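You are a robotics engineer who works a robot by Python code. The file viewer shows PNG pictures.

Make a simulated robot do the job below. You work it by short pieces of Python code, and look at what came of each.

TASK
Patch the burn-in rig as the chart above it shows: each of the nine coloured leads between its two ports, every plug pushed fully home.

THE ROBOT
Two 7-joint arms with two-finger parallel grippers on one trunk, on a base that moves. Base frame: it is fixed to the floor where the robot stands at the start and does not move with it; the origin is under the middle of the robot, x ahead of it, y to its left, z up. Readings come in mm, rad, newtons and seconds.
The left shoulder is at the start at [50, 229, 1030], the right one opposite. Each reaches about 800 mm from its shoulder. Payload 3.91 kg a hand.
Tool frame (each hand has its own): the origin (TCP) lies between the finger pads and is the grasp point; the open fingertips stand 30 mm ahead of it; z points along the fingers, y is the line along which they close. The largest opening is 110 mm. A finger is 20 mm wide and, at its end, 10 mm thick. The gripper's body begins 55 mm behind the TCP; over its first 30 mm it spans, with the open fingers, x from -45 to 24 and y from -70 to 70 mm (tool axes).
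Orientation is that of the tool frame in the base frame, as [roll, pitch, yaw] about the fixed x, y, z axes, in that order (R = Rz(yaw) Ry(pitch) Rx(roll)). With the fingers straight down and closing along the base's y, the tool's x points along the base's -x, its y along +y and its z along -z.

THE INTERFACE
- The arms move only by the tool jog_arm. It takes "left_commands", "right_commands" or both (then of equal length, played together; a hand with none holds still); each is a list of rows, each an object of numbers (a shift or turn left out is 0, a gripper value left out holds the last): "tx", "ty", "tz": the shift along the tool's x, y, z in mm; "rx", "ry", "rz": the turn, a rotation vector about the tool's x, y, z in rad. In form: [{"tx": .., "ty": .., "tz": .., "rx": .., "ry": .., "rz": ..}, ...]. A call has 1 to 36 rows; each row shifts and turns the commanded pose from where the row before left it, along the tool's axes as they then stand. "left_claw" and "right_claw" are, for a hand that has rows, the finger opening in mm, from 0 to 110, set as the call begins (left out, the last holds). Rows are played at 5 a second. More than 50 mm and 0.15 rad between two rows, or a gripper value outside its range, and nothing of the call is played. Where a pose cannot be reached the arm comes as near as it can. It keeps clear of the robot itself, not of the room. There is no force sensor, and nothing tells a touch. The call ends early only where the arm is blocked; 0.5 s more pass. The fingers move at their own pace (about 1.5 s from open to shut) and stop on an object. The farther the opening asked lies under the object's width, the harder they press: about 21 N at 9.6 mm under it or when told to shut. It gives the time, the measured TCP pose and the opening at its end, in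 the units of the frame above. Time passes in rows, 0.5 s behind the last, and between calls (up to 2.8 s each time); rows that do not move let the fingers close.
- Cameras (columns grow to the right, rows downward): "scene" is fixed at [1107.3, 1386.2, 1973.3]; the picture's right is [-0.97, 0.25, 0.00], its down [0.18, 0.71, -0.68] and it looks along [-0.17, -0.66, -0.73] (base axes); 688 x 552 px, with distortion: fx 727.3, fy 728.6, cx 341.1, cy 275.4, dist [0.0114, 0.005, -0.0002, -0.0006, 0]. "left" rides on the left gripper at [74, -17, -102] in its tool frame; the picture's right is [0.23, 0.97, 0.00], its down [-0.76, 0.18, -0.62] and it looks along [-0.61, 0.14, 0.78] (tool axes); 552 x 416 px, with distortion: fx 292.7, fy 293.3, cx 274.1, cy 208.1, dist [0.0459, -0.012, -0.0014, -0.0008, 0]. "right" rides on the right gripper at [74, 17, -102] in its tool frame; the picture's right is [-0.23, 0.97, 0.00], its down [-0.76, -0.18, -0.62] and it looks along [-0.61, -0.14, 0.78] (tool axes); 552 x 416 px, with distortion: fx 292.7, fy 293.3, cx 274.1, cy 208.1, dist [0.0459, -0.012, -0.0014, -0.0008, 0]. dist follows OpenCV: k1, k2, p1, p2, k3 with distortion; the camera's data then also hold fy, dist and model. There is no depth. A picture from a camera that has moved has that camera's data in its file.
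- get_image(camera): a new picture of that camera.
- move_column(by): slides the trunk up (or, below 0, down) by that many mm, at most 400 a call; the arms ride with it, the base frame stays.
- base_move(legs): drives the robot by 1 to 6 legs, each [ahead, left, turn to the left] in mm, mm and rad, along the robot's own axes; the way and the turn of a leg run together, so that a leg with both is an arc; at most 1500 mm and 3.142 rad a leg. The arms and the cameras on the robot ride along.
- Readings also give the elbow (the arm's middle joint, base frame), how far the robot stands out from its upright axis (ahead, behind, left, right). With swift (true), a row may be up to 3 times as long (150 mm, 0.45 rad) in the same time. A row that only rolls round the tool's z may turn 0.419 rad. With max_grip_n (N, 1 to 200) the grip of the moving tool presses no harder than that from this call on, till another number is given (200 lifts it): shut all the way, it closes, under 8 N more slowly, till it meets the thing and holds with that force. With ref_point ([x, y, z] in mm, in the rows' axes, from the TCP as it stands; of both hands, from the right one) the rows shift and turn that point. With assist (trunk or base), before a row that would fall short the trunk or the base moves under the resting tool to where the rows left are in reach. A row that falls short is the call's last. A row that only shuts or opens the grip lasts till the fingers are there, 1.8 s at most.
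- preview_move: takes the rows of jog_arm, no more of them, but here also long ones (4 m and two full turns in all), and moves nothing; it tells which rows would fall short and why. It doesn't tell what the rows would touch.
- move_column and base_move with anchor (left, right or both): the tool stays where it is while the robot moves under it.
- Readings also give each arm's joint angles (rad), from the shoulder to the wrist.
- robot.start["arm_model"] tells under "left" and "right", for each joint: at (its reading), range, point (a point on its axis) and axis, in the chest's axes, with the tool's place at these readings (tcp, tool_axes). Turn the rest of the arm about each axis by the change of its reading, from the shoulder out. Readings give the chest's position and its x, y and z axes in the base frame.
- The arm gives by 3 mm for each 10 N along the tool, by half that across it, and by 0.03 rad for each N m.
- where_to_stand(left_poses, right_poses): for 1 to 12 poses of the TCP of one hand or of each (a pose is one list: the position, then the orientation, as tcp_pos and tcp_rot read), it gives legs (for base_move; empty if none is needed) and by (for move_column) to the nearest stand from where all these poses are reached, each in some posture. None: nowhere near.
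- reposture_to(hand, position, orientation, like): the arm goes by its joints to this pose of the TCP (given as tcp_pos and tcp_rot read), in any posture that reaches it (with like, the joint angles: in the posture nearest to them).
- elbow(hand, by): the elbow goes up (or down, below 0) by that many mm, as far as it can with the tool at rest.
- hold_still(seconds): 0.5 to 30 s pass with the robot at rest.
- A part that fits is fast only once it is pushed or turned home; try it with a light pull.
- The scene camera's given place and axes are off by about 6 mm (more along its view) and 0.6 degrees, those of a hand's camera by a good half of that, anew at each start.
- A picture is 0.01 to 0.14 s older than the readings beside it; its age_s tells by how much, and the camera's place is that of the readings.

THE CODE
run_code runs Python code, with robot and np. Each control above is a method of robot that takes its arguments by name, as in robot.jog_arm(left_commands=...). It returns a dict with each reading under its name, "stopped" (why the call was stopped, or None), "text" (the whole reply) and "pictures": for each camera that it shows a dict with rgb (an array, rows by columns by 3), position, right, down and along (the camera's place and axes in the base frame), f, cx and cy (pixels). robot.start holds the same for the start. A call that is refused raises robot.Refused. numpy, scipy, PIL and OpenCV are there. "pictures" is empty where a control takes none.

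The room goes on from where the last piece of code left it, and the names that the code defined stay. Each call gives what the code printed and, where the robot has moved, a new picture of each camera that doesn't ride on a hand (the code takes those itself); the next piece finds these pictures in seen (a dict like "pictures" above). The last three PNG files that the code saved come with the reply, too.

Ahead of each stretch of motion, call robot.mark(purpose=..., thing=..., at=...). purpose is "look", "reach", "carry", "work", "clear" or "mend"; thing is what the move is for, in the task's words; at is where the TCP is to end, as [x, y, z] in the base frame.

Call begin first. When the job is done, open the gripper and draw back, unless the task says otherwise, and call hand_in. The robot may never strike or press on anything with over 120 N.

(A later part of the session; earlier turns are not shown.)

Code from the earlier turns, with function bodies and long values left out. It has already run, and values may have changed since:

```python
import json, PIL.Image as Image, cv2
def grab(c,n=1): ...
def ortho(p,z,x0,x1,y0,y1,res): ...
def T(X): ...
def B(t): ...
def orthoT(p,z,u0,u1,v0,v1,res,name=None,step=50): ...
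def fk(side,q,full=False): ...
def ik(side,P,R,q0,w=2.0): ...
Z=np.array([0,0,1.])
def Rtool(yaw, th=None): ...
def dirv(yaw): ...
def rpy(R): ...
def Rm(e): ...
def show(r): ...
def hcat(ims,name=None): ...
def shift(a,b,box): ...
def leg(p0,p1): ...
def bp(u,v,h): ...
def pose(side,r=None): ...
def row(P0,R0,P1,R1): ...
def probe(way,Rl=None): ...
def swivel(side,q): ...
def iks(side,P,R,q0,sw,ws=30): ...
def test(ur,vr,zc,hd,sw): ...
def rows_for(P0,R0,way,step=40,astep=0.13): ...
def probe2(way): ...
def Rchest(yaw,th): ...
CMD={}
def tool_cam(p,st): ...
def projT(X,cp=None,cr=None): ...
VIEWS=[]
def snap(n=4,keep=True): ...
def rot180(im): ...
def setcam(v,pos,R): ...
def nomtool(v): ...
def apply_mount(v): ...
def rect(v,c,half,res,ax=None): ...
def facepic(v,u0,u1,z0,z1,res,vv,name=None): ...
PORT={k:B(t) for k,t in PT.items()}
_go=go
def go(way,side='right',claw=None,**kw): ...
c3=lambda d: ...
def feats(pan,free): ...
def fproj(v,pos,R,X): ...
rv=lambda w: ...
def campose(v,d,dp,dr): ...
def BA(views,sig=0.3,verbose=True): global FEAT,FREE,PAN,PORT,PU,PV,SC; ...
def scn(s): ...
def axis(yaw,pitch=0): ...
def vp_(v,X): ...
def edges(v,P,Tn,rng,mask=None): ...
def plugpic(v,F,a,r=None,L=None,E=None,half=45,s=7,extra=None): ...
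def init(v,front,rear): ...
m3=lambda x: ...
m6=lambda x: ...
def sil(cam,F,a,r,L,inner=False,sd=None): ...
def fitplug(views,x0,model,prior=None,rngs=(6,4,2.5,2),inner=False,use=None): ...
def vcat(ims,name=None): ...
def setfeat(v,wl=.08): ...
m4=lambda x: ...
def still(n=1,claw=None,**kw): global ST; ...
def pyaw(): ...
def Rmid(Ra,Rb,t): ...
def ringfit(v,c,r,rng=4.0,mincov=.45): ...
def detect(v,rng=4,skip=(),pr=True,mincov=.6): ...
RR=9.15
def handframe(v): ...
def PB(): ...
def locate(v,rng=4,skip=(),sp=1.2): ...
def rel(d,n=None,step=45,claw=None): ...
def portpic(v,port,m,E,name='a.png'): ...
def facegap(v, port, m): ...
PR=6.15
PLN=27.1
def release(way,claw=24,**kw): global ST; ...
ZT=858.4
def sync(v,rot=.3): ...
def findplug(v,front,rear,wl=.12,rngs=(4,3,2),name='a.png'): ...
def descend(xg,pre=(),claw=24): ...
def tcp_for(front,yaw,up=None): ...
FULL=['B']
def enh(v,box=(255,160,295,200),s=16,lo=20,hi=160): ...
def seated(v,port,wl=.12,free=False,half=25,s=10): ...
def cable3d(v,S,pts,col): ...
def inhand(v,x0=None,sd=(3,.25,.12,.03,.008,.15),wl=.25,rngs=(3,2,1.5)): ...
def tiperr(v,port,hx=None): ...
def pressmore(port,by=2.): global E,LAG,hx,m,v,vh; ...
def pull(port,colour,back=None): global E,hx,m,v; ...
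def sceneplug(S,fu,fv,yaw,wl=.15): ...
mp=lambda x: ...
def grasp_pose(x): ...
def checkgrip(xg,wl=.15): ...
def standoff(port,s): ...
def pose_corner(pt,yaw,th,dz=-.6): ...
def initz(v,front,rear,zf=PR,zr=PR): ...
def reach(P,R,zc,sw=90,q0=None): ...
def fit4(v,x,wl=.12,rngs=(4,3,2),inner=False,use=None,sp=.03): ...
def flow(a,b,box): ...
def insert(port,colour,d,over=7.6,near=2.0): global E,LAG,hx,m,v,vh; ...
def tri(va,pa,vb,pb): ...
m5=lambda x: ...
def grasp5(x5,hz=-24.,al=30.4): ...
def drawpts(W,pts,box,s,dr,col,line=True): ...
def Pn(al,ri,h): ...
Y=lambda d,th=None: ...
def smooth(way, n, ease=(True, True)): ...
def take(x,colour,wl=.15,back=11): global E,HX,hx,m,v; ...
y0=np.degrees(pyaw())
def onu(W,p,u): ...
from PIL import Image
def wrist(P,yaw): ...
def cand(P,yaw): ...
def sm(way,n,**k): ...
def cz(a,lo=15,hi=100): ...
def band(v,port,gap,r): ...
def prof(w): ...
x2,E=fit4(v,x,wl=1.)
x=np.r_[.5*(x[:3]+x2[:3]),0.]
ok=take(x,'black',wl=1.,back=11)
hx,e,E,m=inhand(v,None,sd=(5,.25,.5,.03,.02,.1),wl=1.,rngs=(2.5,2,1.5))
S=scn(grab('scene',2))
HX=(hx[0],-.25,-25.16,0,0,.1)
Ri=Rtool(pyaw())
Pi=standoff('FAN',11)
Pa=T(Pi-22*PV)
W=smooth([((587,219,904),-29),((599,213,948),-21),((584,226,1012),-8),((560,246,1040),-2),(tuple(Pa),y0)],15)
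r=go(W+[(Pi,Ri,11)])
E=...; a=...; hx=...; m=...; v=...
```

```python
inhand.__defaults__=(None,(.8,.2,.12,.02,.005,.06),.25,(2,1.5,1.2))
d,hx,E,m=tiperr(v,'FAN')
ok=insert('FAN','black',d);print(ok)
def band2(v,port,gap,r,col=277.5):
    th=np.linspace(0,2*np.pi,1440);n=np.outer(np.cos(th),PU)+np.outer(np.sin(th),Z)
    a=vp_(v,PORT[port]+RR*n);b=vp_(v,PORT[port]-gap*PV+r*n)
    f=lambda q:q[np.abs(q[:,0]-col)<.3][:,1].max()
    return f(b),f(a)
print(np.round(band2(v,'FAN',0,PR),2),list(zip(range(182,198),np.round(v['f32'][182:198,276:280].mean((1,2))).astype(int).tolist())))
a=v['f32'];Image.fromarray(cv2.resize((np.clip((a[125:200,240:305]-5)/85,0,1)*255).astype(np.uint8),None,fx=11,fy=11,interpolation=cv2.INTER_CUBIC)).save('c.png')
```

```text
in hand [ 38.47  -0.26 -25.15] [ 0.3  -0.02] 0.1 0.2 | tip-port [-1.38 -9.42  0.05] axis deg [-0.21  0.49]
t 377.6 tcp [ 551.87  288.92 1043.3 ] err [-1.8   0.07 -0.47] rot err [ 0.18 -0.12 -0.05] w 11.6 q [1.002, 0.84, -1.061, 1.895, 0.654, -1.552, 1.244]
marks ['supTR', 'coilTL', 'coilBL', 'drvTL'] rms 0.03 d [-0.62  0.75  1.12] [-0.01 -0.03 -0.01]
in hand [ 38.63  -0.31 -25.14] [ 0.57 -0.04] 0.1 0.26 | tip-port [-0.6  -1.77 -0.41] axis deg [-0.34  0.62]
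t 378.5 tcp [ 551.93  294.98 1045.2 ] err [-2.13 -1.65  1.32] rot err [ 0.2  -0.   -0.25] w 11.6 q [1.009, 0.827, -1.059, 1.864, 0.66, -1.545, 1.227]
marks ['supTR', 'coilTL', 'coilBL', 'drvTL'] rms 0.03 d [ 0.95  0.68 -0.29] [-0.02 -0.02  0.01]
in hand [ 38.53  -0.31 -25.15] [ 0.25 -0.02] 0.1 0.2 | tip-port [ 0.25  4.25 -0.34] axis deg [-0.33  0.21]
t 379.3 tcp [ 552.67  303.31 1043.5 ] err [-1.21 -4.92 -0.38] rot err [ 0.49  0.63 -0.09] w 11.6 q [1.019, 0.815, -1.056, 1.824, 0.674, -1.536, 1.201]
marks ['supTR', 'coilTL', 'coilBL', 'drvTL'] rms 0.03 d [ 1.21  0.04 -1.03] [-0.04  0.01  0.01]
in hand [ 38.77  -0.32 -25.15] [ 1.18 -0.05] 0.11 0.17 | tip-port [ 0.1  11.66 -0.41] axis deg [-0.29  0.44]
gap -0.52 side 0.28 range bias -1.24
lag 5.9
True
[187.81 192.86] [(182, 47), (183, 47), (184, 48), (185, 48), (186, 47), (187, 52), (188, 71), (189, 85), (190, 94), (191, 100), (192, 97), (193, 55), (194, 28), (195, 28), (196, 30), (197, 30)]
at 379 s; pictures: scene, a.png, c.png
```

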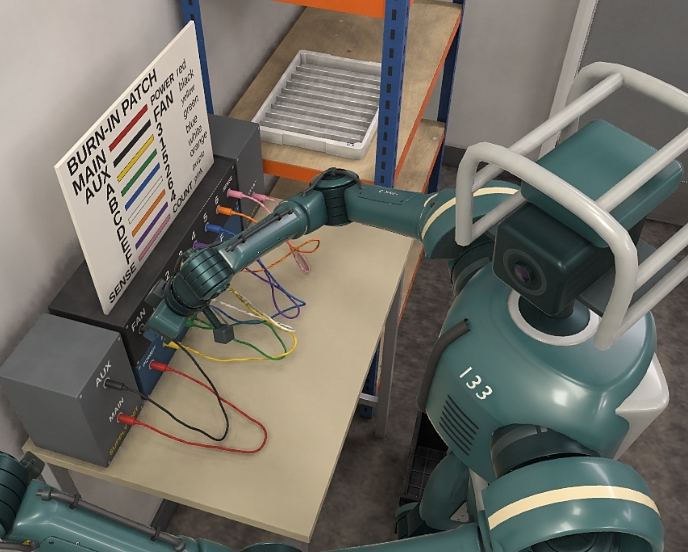

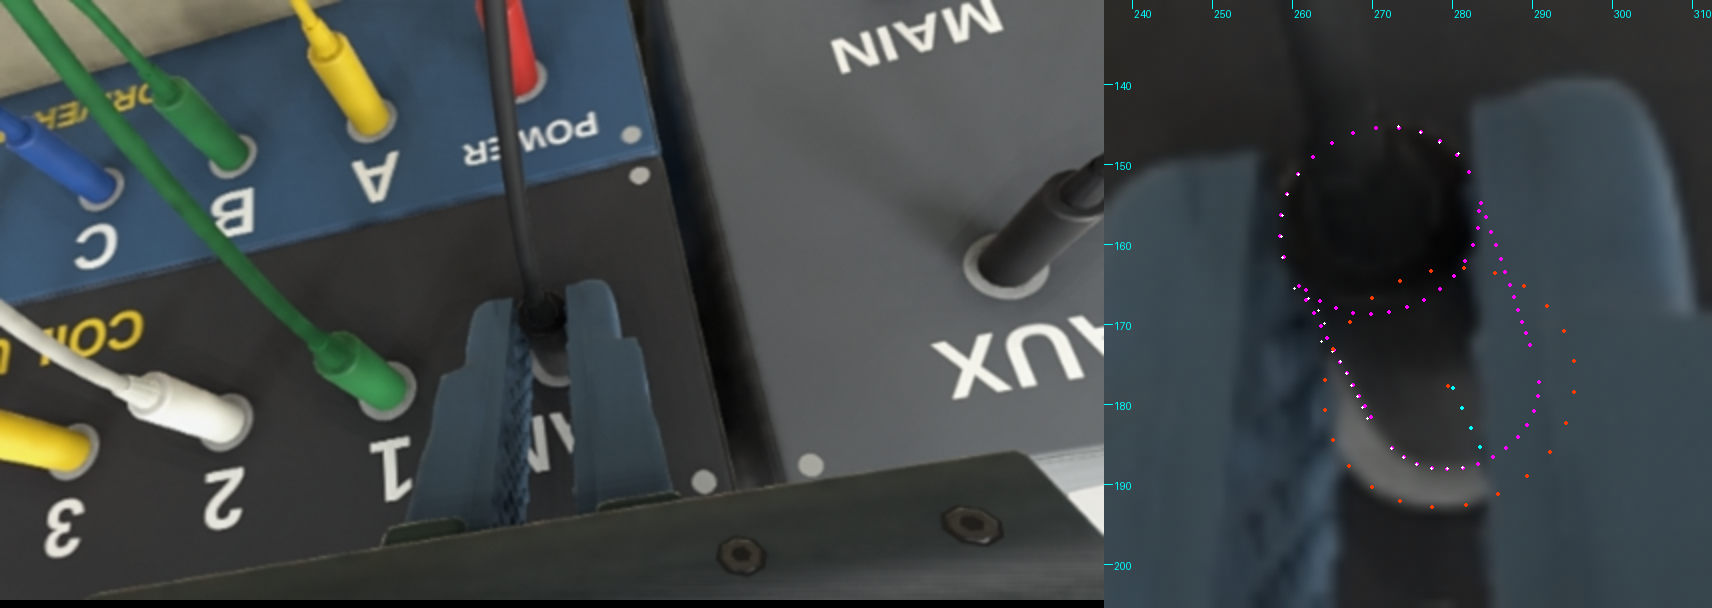

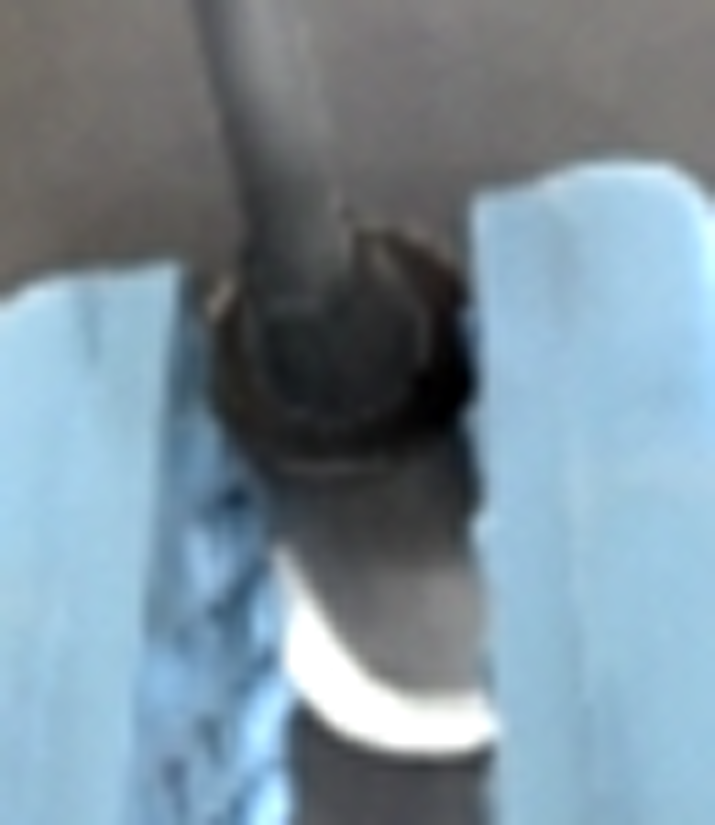

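```python
ok=pull('FAN','black');print(ok,len(FULL))
print(np.round(band2(v,'FAN',0,PR),2),list(zip(range(182,198),np.round(v['f32'][182:198,276:280].mean((1,2))).astype(int).tolist())))
```

```text
in hand [ 38.77  -0.31 -25.15] [ 1.19 -0.05] 0.11 0.17 | tip-port [ 0.1  11.66 -0.41] axis deg [-0.29  0.45]
t 379.8 tcp [ 552.6  303.  1043.2] err [-1.4   2.51 -0.68] rot err [ 0.21  0.2  -0.26] w 11.6 q [1.012, 0.82, -1.056, 1.841, 0.658, -1.538, 1.213]
marks ['supTR', 'coilTL', 'coilBL', 'drvTL'] rms 0.02 d [0.77 0.59 0.99] [ 0.04 -0.03 -0.  ]
in hand [ 38.7   -0.32 -25.14] [ 0.51 -0.06] 0.11 0.17 | tip-port [ 0.02 11.56 -0.39] axis deg [-0.35  0.56]
plug moved -0.1 cmd-actual [ 1.26 -2.74  0.45]
True 18
[187.55 192.62] [(182, 47), (183, 47), (184, 48), (185, 48), (186, 47), (187, 56), (188, 76), (189, 87), (190, 94), (191, 98), (192, 91), (193, 50), (194, 27), (195, 29), (196, 29), (197, 30)]
at 380 s; pictures: scene, a.png
```

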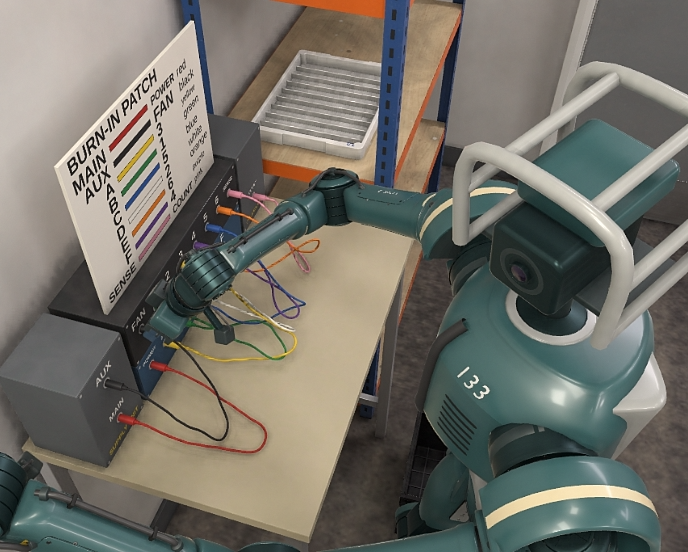

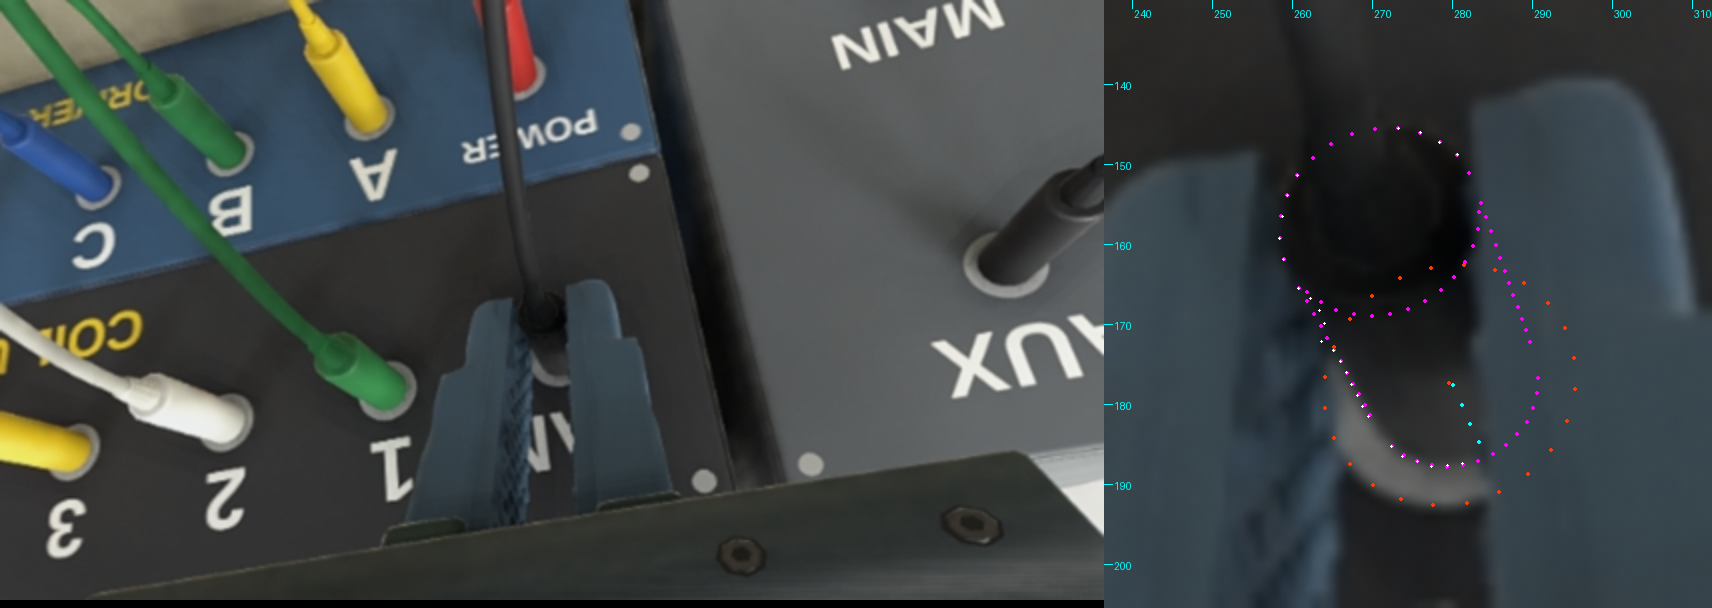

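```python
P,R=CMD['right'];P1=P-36*R[:,2]+2*PV
sv=CMD['right'];CMD['right']=(P1,R)
W=smooth([((560,235,1115),-5),((585,140,1172),-18)],9,ease=(False,True))
CMD['right']=sv
robot.mark(purpose="clear",thing="black plug in port FAN",at=list(W[-1][0]))
print(_go([(P1,R,18)]+W,'right',preview=True))
release([(P1,R,18)]+W[:1],claw=24)
r=go(W[1:],claw=90)
v=locate(snap(6),skip=FULL)
Image.fromarray(v['rgb'][:290][::-1,::-1]).resize((1656,870),Image.LANCZOS).save('c.png')
S=scn(grab('scene',6))
Image.fromarray(S['rgb'][10:480,0:340]).resize((1020,1410),Image.LANCZOS).save('a.png')
```

```text
len 176 max step 23.5
every row is in reach
t 381.4 tcp [ 552.7   263.95 1090.2 ] err [-3.25 -0.71  0.68] w 23.8 q [1.072, 0.841, -1.028, 2.005, 0.721, -1.709, 1.3]
t 383.5 tcp [ 585.18  140.64 1169.6 ] err [ 0.18  0.64 -2.4 ] rot err [-0.06  0.23 -0.28] w 90.0 q [1.677, 0.688, -1.459, 2.243, 1.225, -2.005, 2.086]
marks ['supTL', 'coilTL', 'coilBL', 'drvTL', 'drvBL', 'coilTR', 'coilBR', 'drvTR', 'cntTL'] rms 0.06 d [ 0.7   0.3  -0.58] [0.02 0.02 0.12]
at 383 s; pictures: scene, c.png, a.png
```

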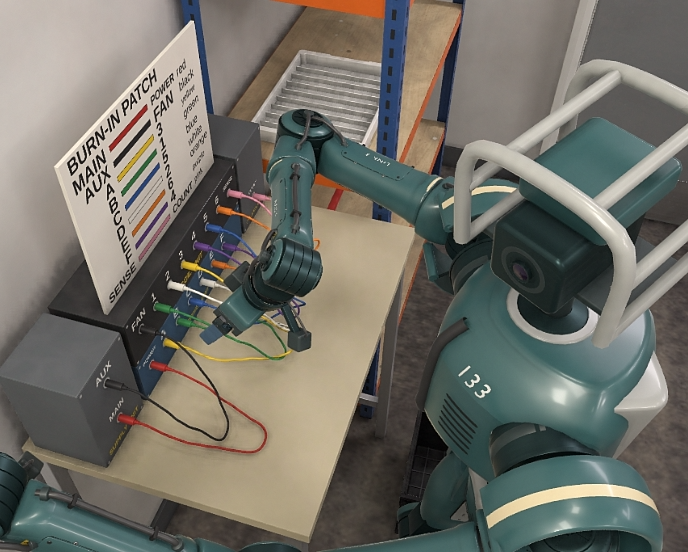

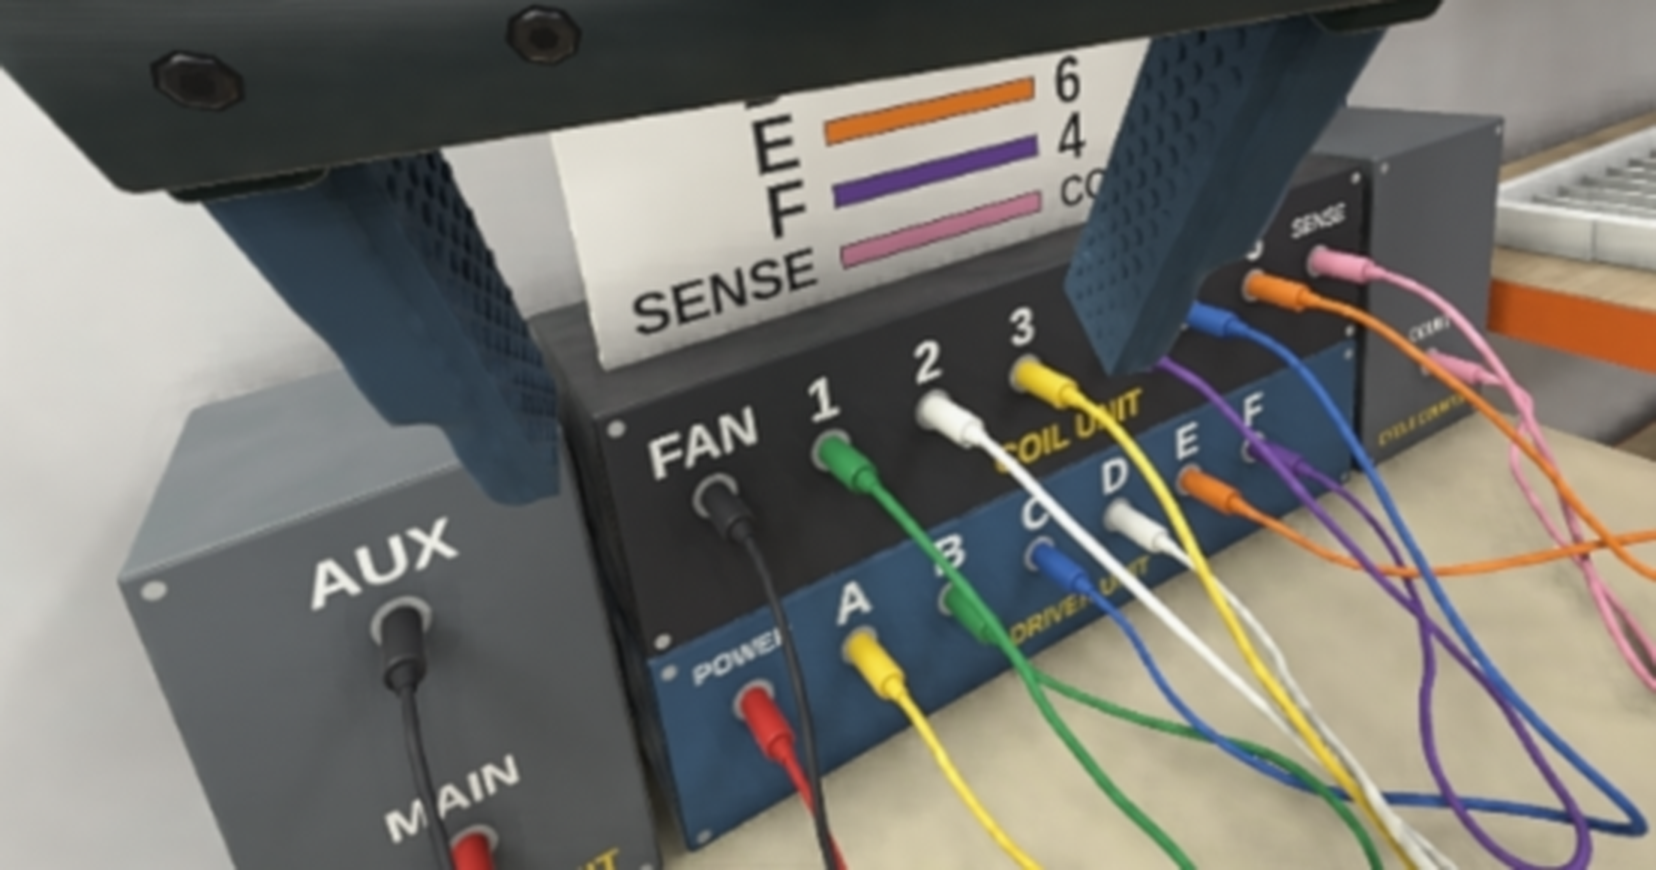

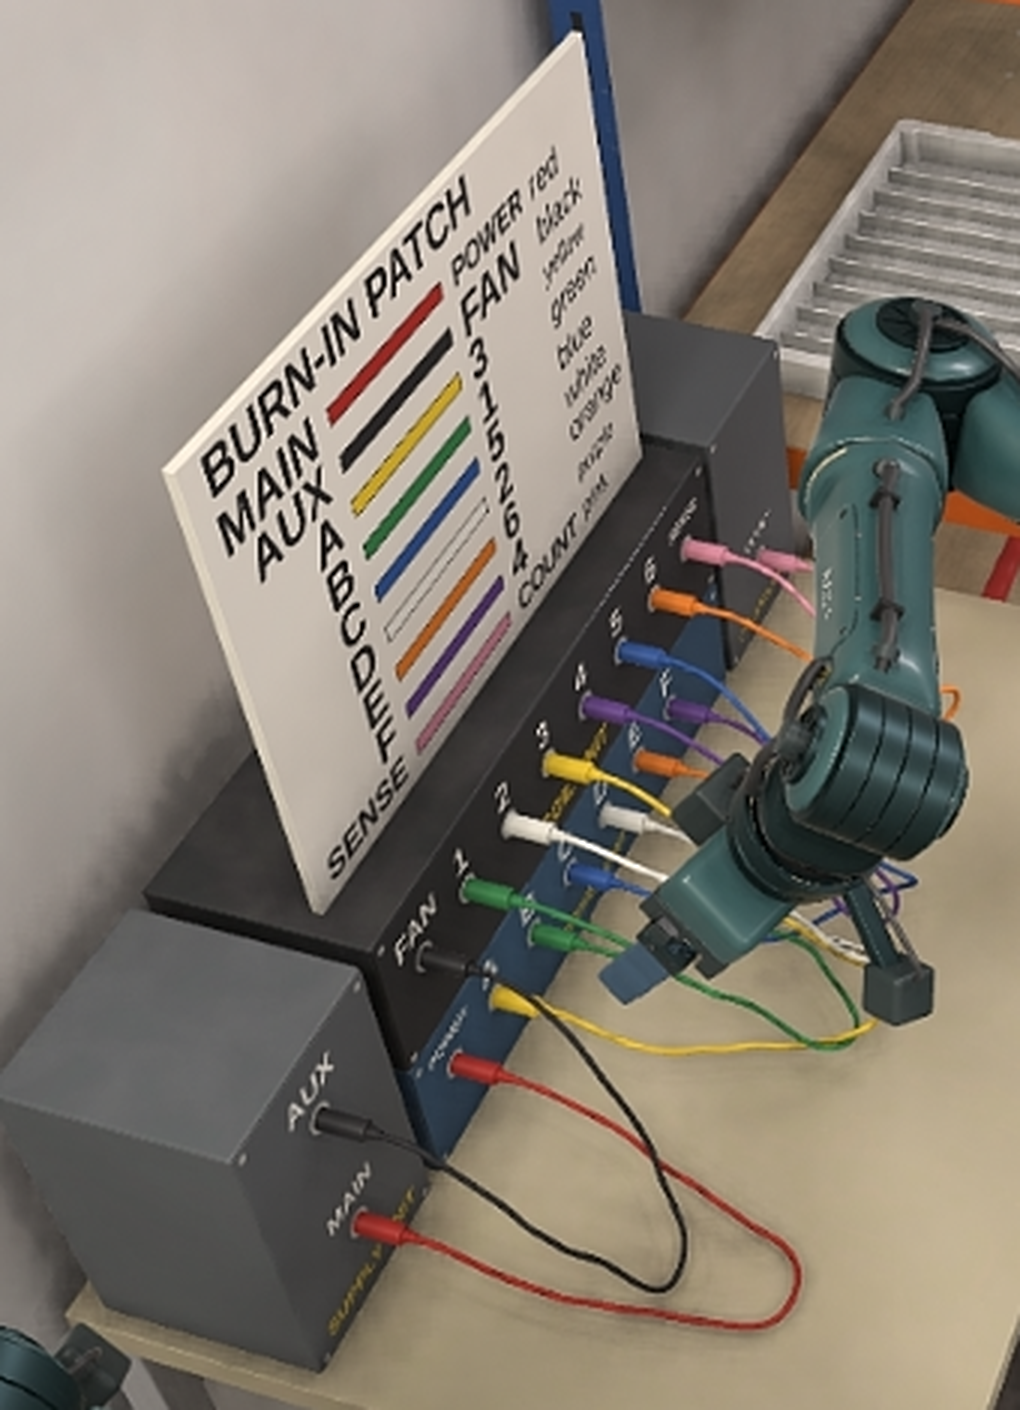

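```python
order=['AUX','FAN','p1','p2','p3','p4','p5','p6','SENSE','MAIN','POWER','A','B','C','D','E','F','COUNT']
def gapfit(w,port,half,s):
    wl=1. if port in('AUX','FAN','p2','D') else .12
    setfeat(w,wl);mod=lambda x:(PORT[port]-x[0]*PV+x[1]*PU+x[2]*Z,PV,PR+x[3],PLN)
    x,e,E=fitplug([w],[0,0,0,0],mod,prior=lambda y:np.r_[y[1:3]/.3,y[3]/.3],rngs=(2,1.5,1.2))
    return x[0],plugpic(w,*mod(np.zeros(4)),E=E[0],half=half,s=s)
for w,name,half,s,fn in ((S,'scene',16,9,'a.png'),(v,'hand',20,7,'c.png')):
    ims=[];out={}
    for k in order:
        try: g,im=gapfit(w,k,half,s);out[k]=round(float(g),1);ims.append(im)
        except Exception as ex: out[k]=None;ims.append(Image.new('RGB',(2*half*s,2*half*s)))
    print(name,out)
    vcat([hcat(ims[i:i+6]) for i in (0,6,12)]).save(fn)
```

```text
scene {'AUX': 1.8, 'FAN': -2.6, 'p1': 2.2, 'p2': 0.3, 'p3': 2.7, 'p4': 0.1, 'p5': 0.5, 'p6': 2.4, 'SENSE': 1.5, 'MAIN': 1.6, 'POWER': 1.7, 'A': 1.7, 'B': 2.2, 'C': 2.9, 'D': 0.5, 'E': 2.0, 'F': 1.5, 'COUNT': 1.7}
hand {'AUX': 0.3, 'FAN': 1.2, 'p1': 1.0, 'p2': -0.5, 'p3': 1.4, 'p4': -2.4, 'p5': 0.8, 'p6': 1.5, 'SENSE': 0.8, 'MAIN': -0.1, 'POWER': 0.8, 'A': 1.0, 'B': 1.0, 'C': 2.1, 'D': -0.5, 'E': 1.0, 'F': 1.6, 'COUNT': 0.5}
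at 383 s; pictures: a.png, c.png
```

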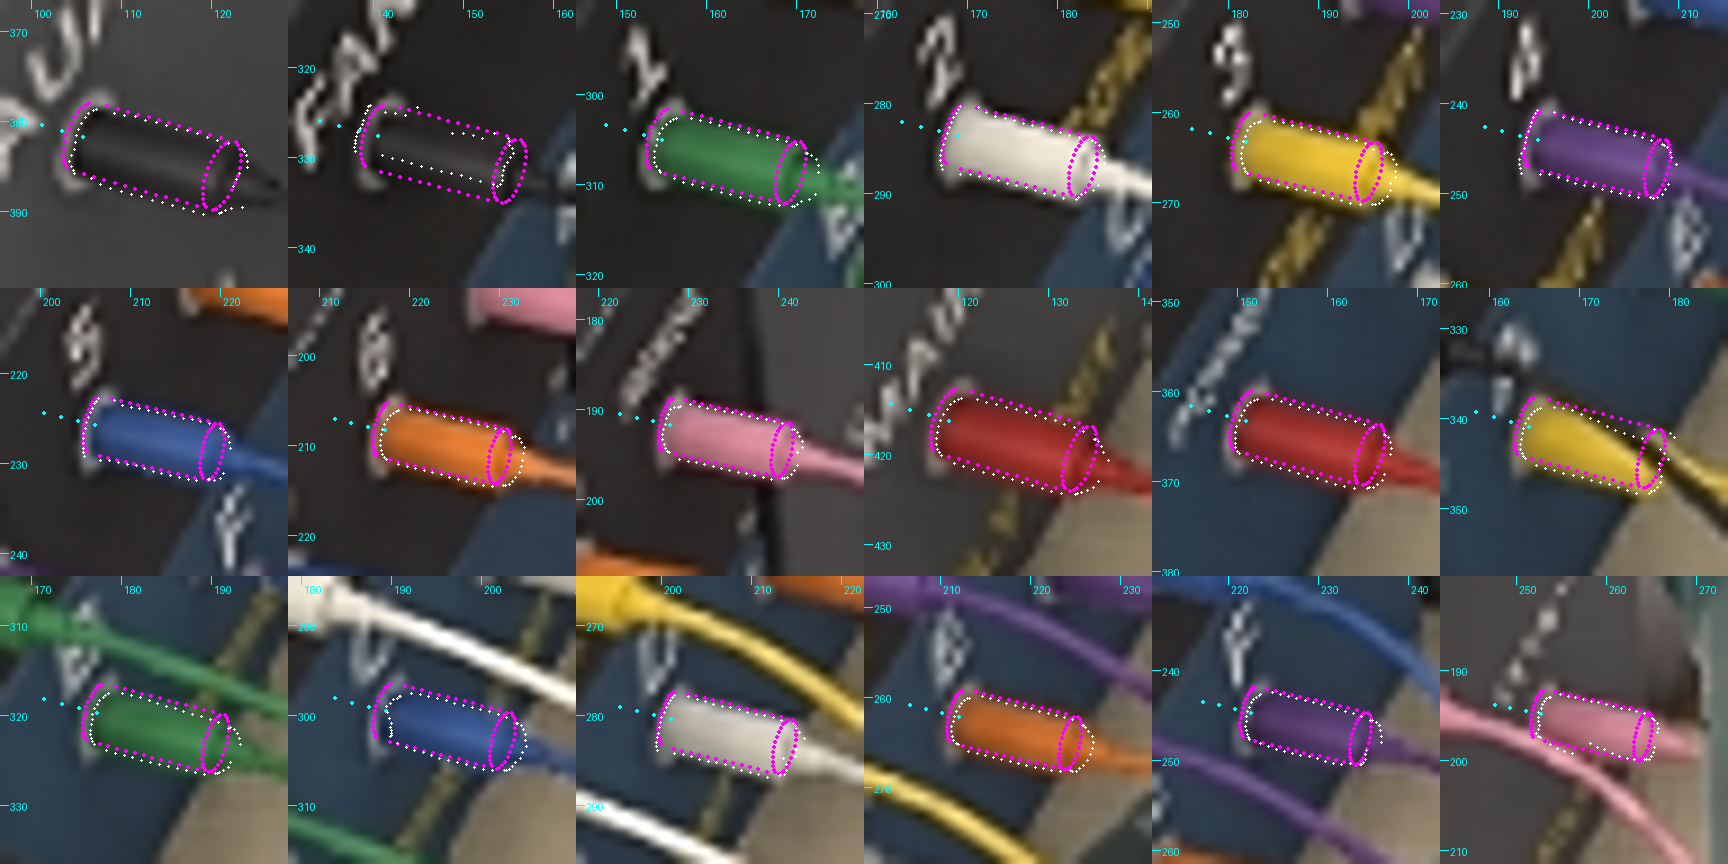

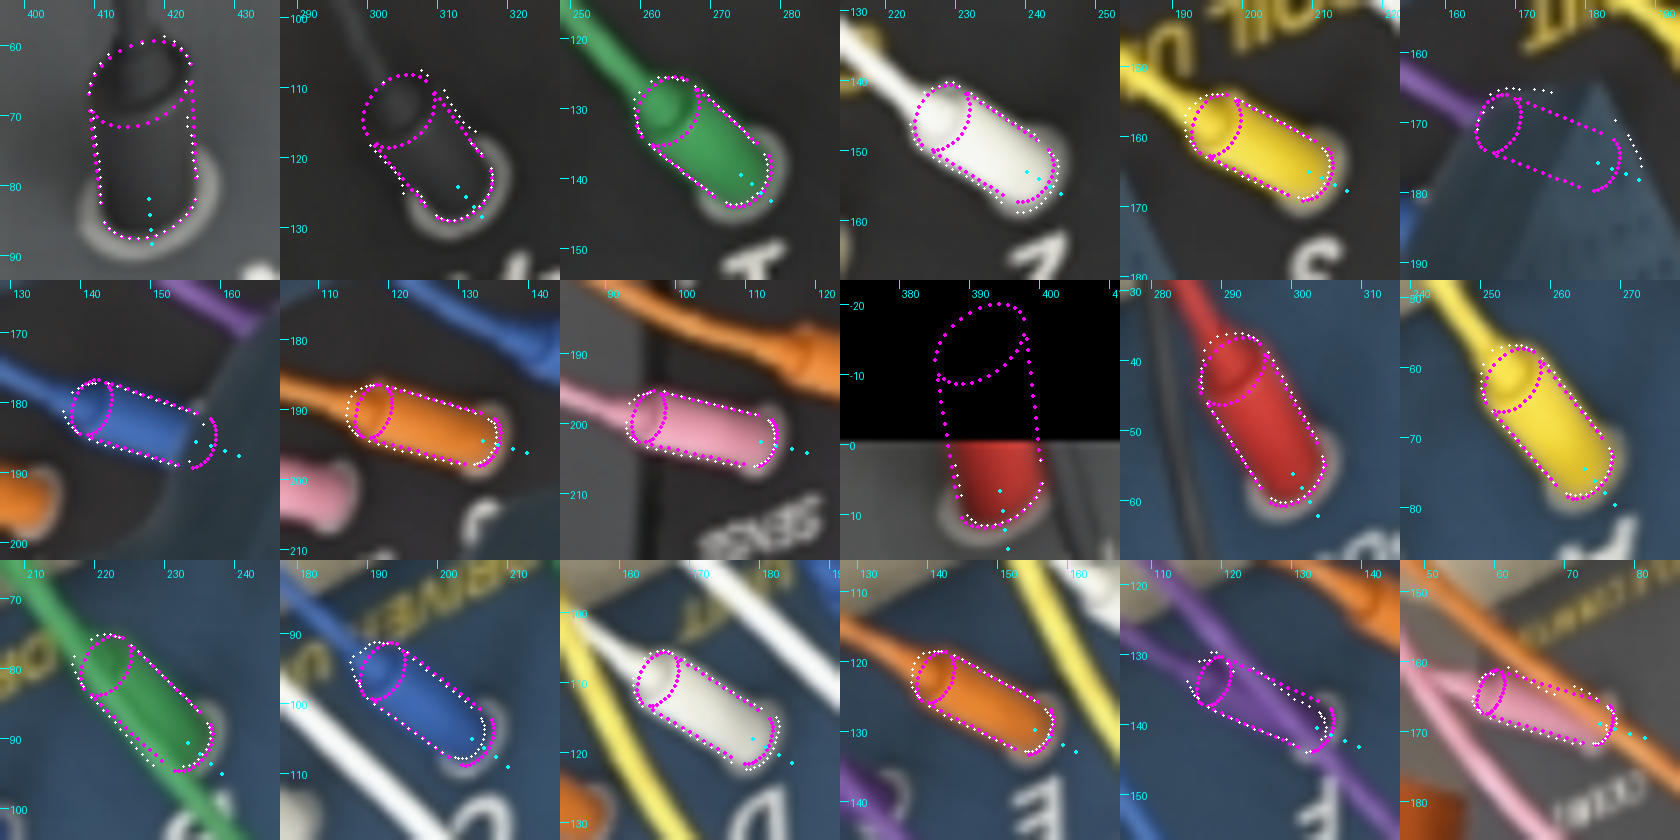

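```python
w=VIEWS[-2];print(T(w['P']))
def gapfit2(w,port,wl,half,s):
    setfeat(w,wl);mod=lambda x:(PORT[port]-x[0]*PV+x[1]*PU+x[2]*Z,PV,PR+x[3],PLN)
    x,e,E=fitplug([w],[0,0,0,0],mod,prior=lambda y:np.r_[y[1:3]/.3,y[3]/.3],rngs=(2,1.5,1.2))
    return np.round(x,1),plugpic(w,*mod(np.zeros(4)),E=[] if False else E[0],half=half,s=s)
ims=[]
for k in ('C','B','A','p1','p2','p3'):
    print(k,[gapfit2(w,k,wl,25,10)[0] for wl in (.12,.5,1.)]);ims.append(gapfit2(w,k,1.,25,11)[1])
vcat([hcat(ims[:3]),hcat(ims[3:])]).save('c.png')
# the same plug right after it was pushed home, and in later views
for i,u_ in enumerate(VIEWS):
    if 'd' not in u_ or i<60: continue
    q=vp_(u_,PORT['C'])[0];dist=np.linalg.norm(PORT['C']-u_['position'])
    if dist<235 and 20<q[0]<530 and 25<q[1]<230 and not(205<q[0]<345 and q[1]>125):
        try: print(i,round(dist),np.round(q),gapfit2(u_,'C',1.,25,4)[0],gapfit2(u_,'C',.12,25,4)[0])
        except Exception as ex: pass
```

```text
[ 552.7   303.2  1043.43]
C [array([ 0.7, -0.1,  0. , -0.1]), array([0.2, 0. , 0. , 0. ]), array([0.3, 0.1, 0. , 0.1])]
B [array([0.5, 0.1, 0. , 0.1]), array([0.4, 0.2, 0.1, 0.2]), array([0.1, 0. , 0.1, 0.1])]
A [array([0.7, 0.2, 0. , 0.2]), array([0.8, 0.2, 0. , 0.3]), array([0.8, 0.2, 0. , 0.3])]
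p1 [array([1. , 0.1, 0. , 0.2]), array([1.1, 0.2, 0. , 0.3]), array([1.1, 0.2, 0.1, 0.4])]
p2 [array([ 0.6, -0.1,  0.2,  0.3]), array([ 0.7, -0.1,  0.3,  0.3]), array([ 0.7, -0.1,  0.3,  0.3])]
p3 [array([ 0.6, -0. ,  0.1,  0.3]), array([ 0.7,  0. , -0. ,  0.3]), array([ 0.7,  0. , -0.1,  0.4])]
69 228 [260.  40.] [ 0.3 -0.1 -0.   0.3] [ 0.9 -0.1  0.   0.2]
70 222 [257.  29.] [ 0.4 -0.2  0.   0.4] [ 1.1 -0.3  0.   0.5]
71 221 [257.  28.] [ 0.5 -0.3  0.   0.5] [ 1.1 -0.3  0.   0.5]
79 232 [181.  54.] [0.4 0.1 0.1 0.2] [0.9 0.1 0.1 0.1]
80 231 [181.  53.] [0.4 0.1 0.1 0.2] [1.  0.1 0.1 0.1]
81 231 [181.  53.] [0.4 0.1 0.1 0.2] [1.  0.1 0.1 0.1]
115 204 [467. 154.] [0.7 0.1 0.4 0.2] [0.9 0.3 0.2 0.1]
116 197 [476. 144.] [ 1.  -0.   0.2  0.2] [ 1.   0.1 -0.   0.2]
117 192 [480. 138.] [1.  0.1 0.1 0.3] [ 0.9  0.3 -0.   0.2]
118 184 [490. 128.] [0.8 0.2 0.  0.4] [ 0.5  0.5 -0.   0.2]
119 183 [490. 128.] [ 0.9  0.1 -0.1  0.4] [ 0.7  0.3 -0.1  0.2]
at 383 s; pictures: c.png
```

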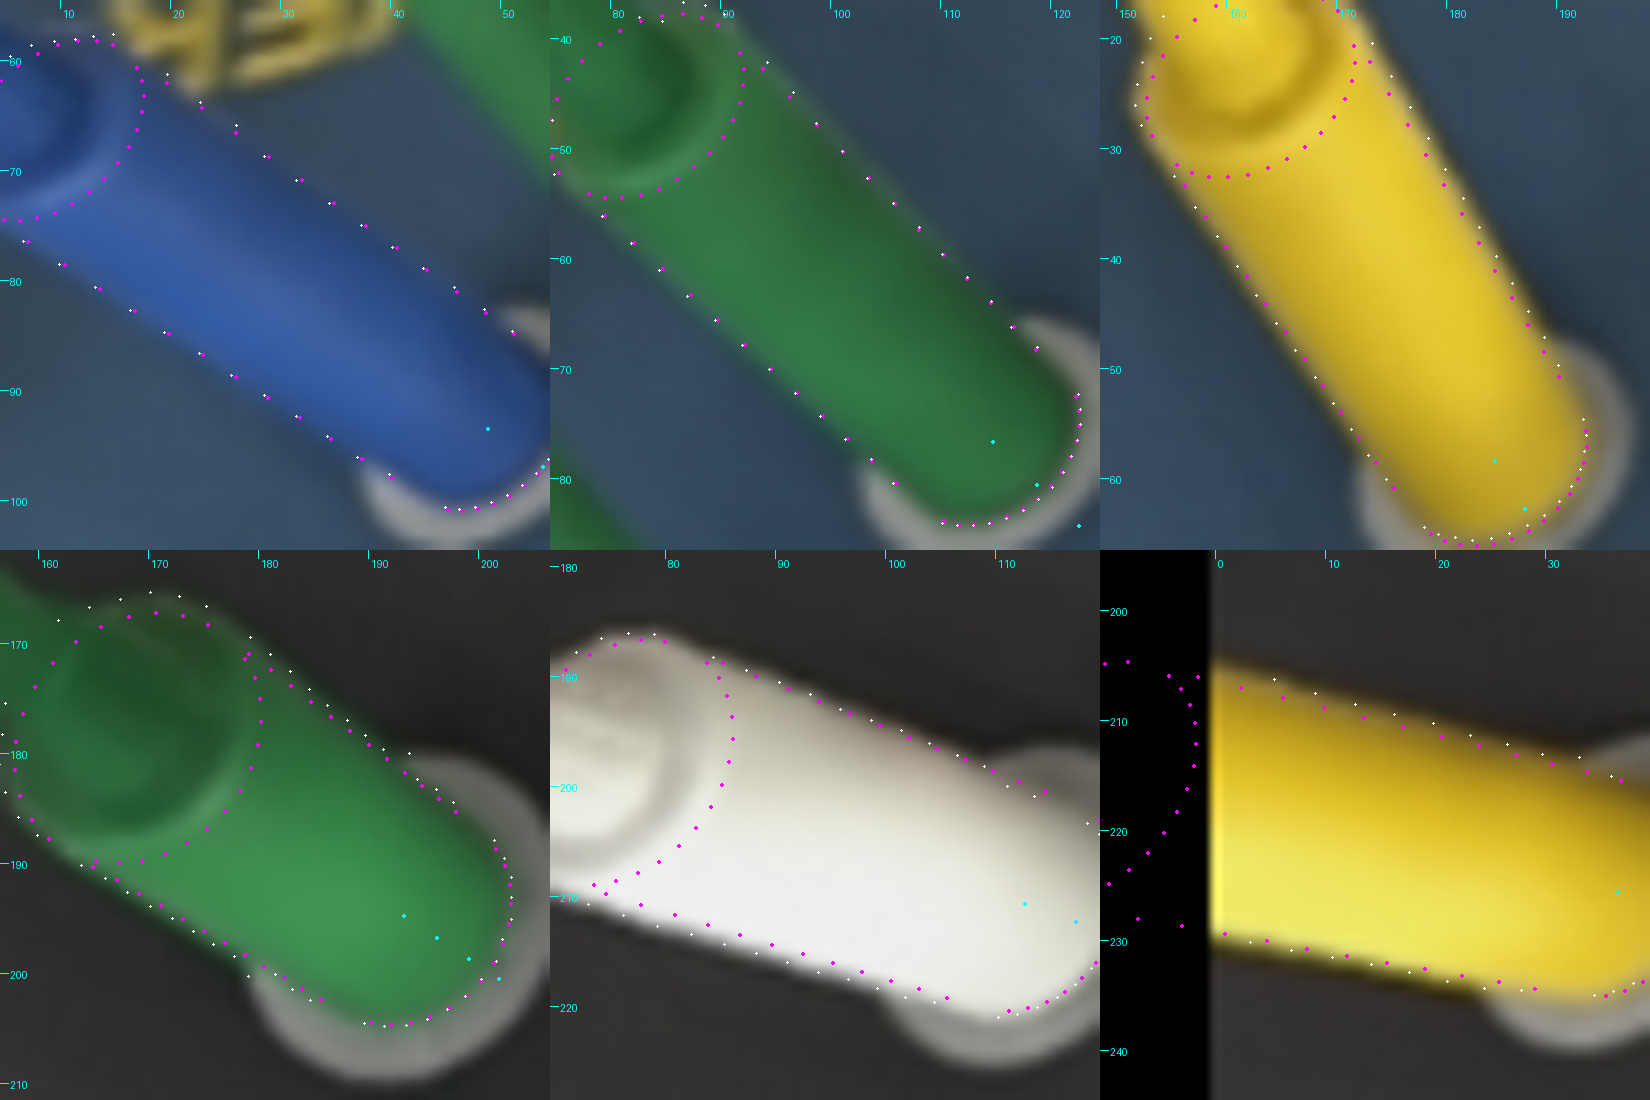

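```python
a=robot.start['pictures']['scene']['rgb'];b=robot.get_image(camera='scene')['pictures']['scene']['rgb']
Image.fromarray(np.hstack([a,b])).resize((2064,828),Image.LANCZOS).save('a.png')
```

```text
at 383 s; pictures: none, as the robot has not moved
```

View /tmp/a.png

```text
The path /tmp/a.png does not exist. Please provide a valid path.
```

```python
import os
print(os.getcwd(),a.shape,b.shape)
Image.fromarray(np.hstack([a,b]).astype(np.uint8)).resize((1720,690),Image.LANCZOS).save('cmp.png')
```

```text
/workdir/runs/start0 (552, 688, 3) (552, 688, 3)
at 383 s; pictures: cmp.png
```

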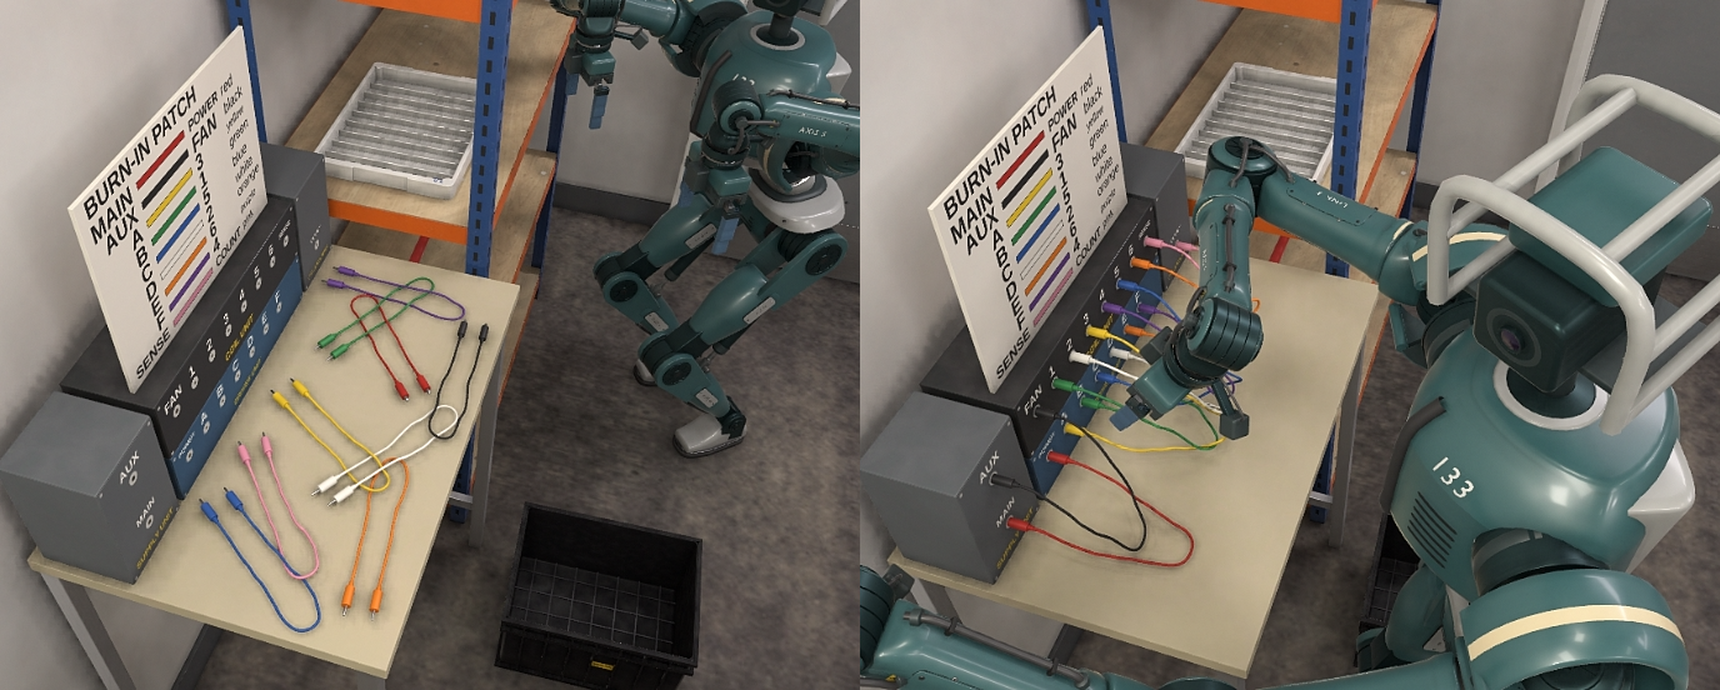

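Request:
hand_in()

```text
Handed in.
```

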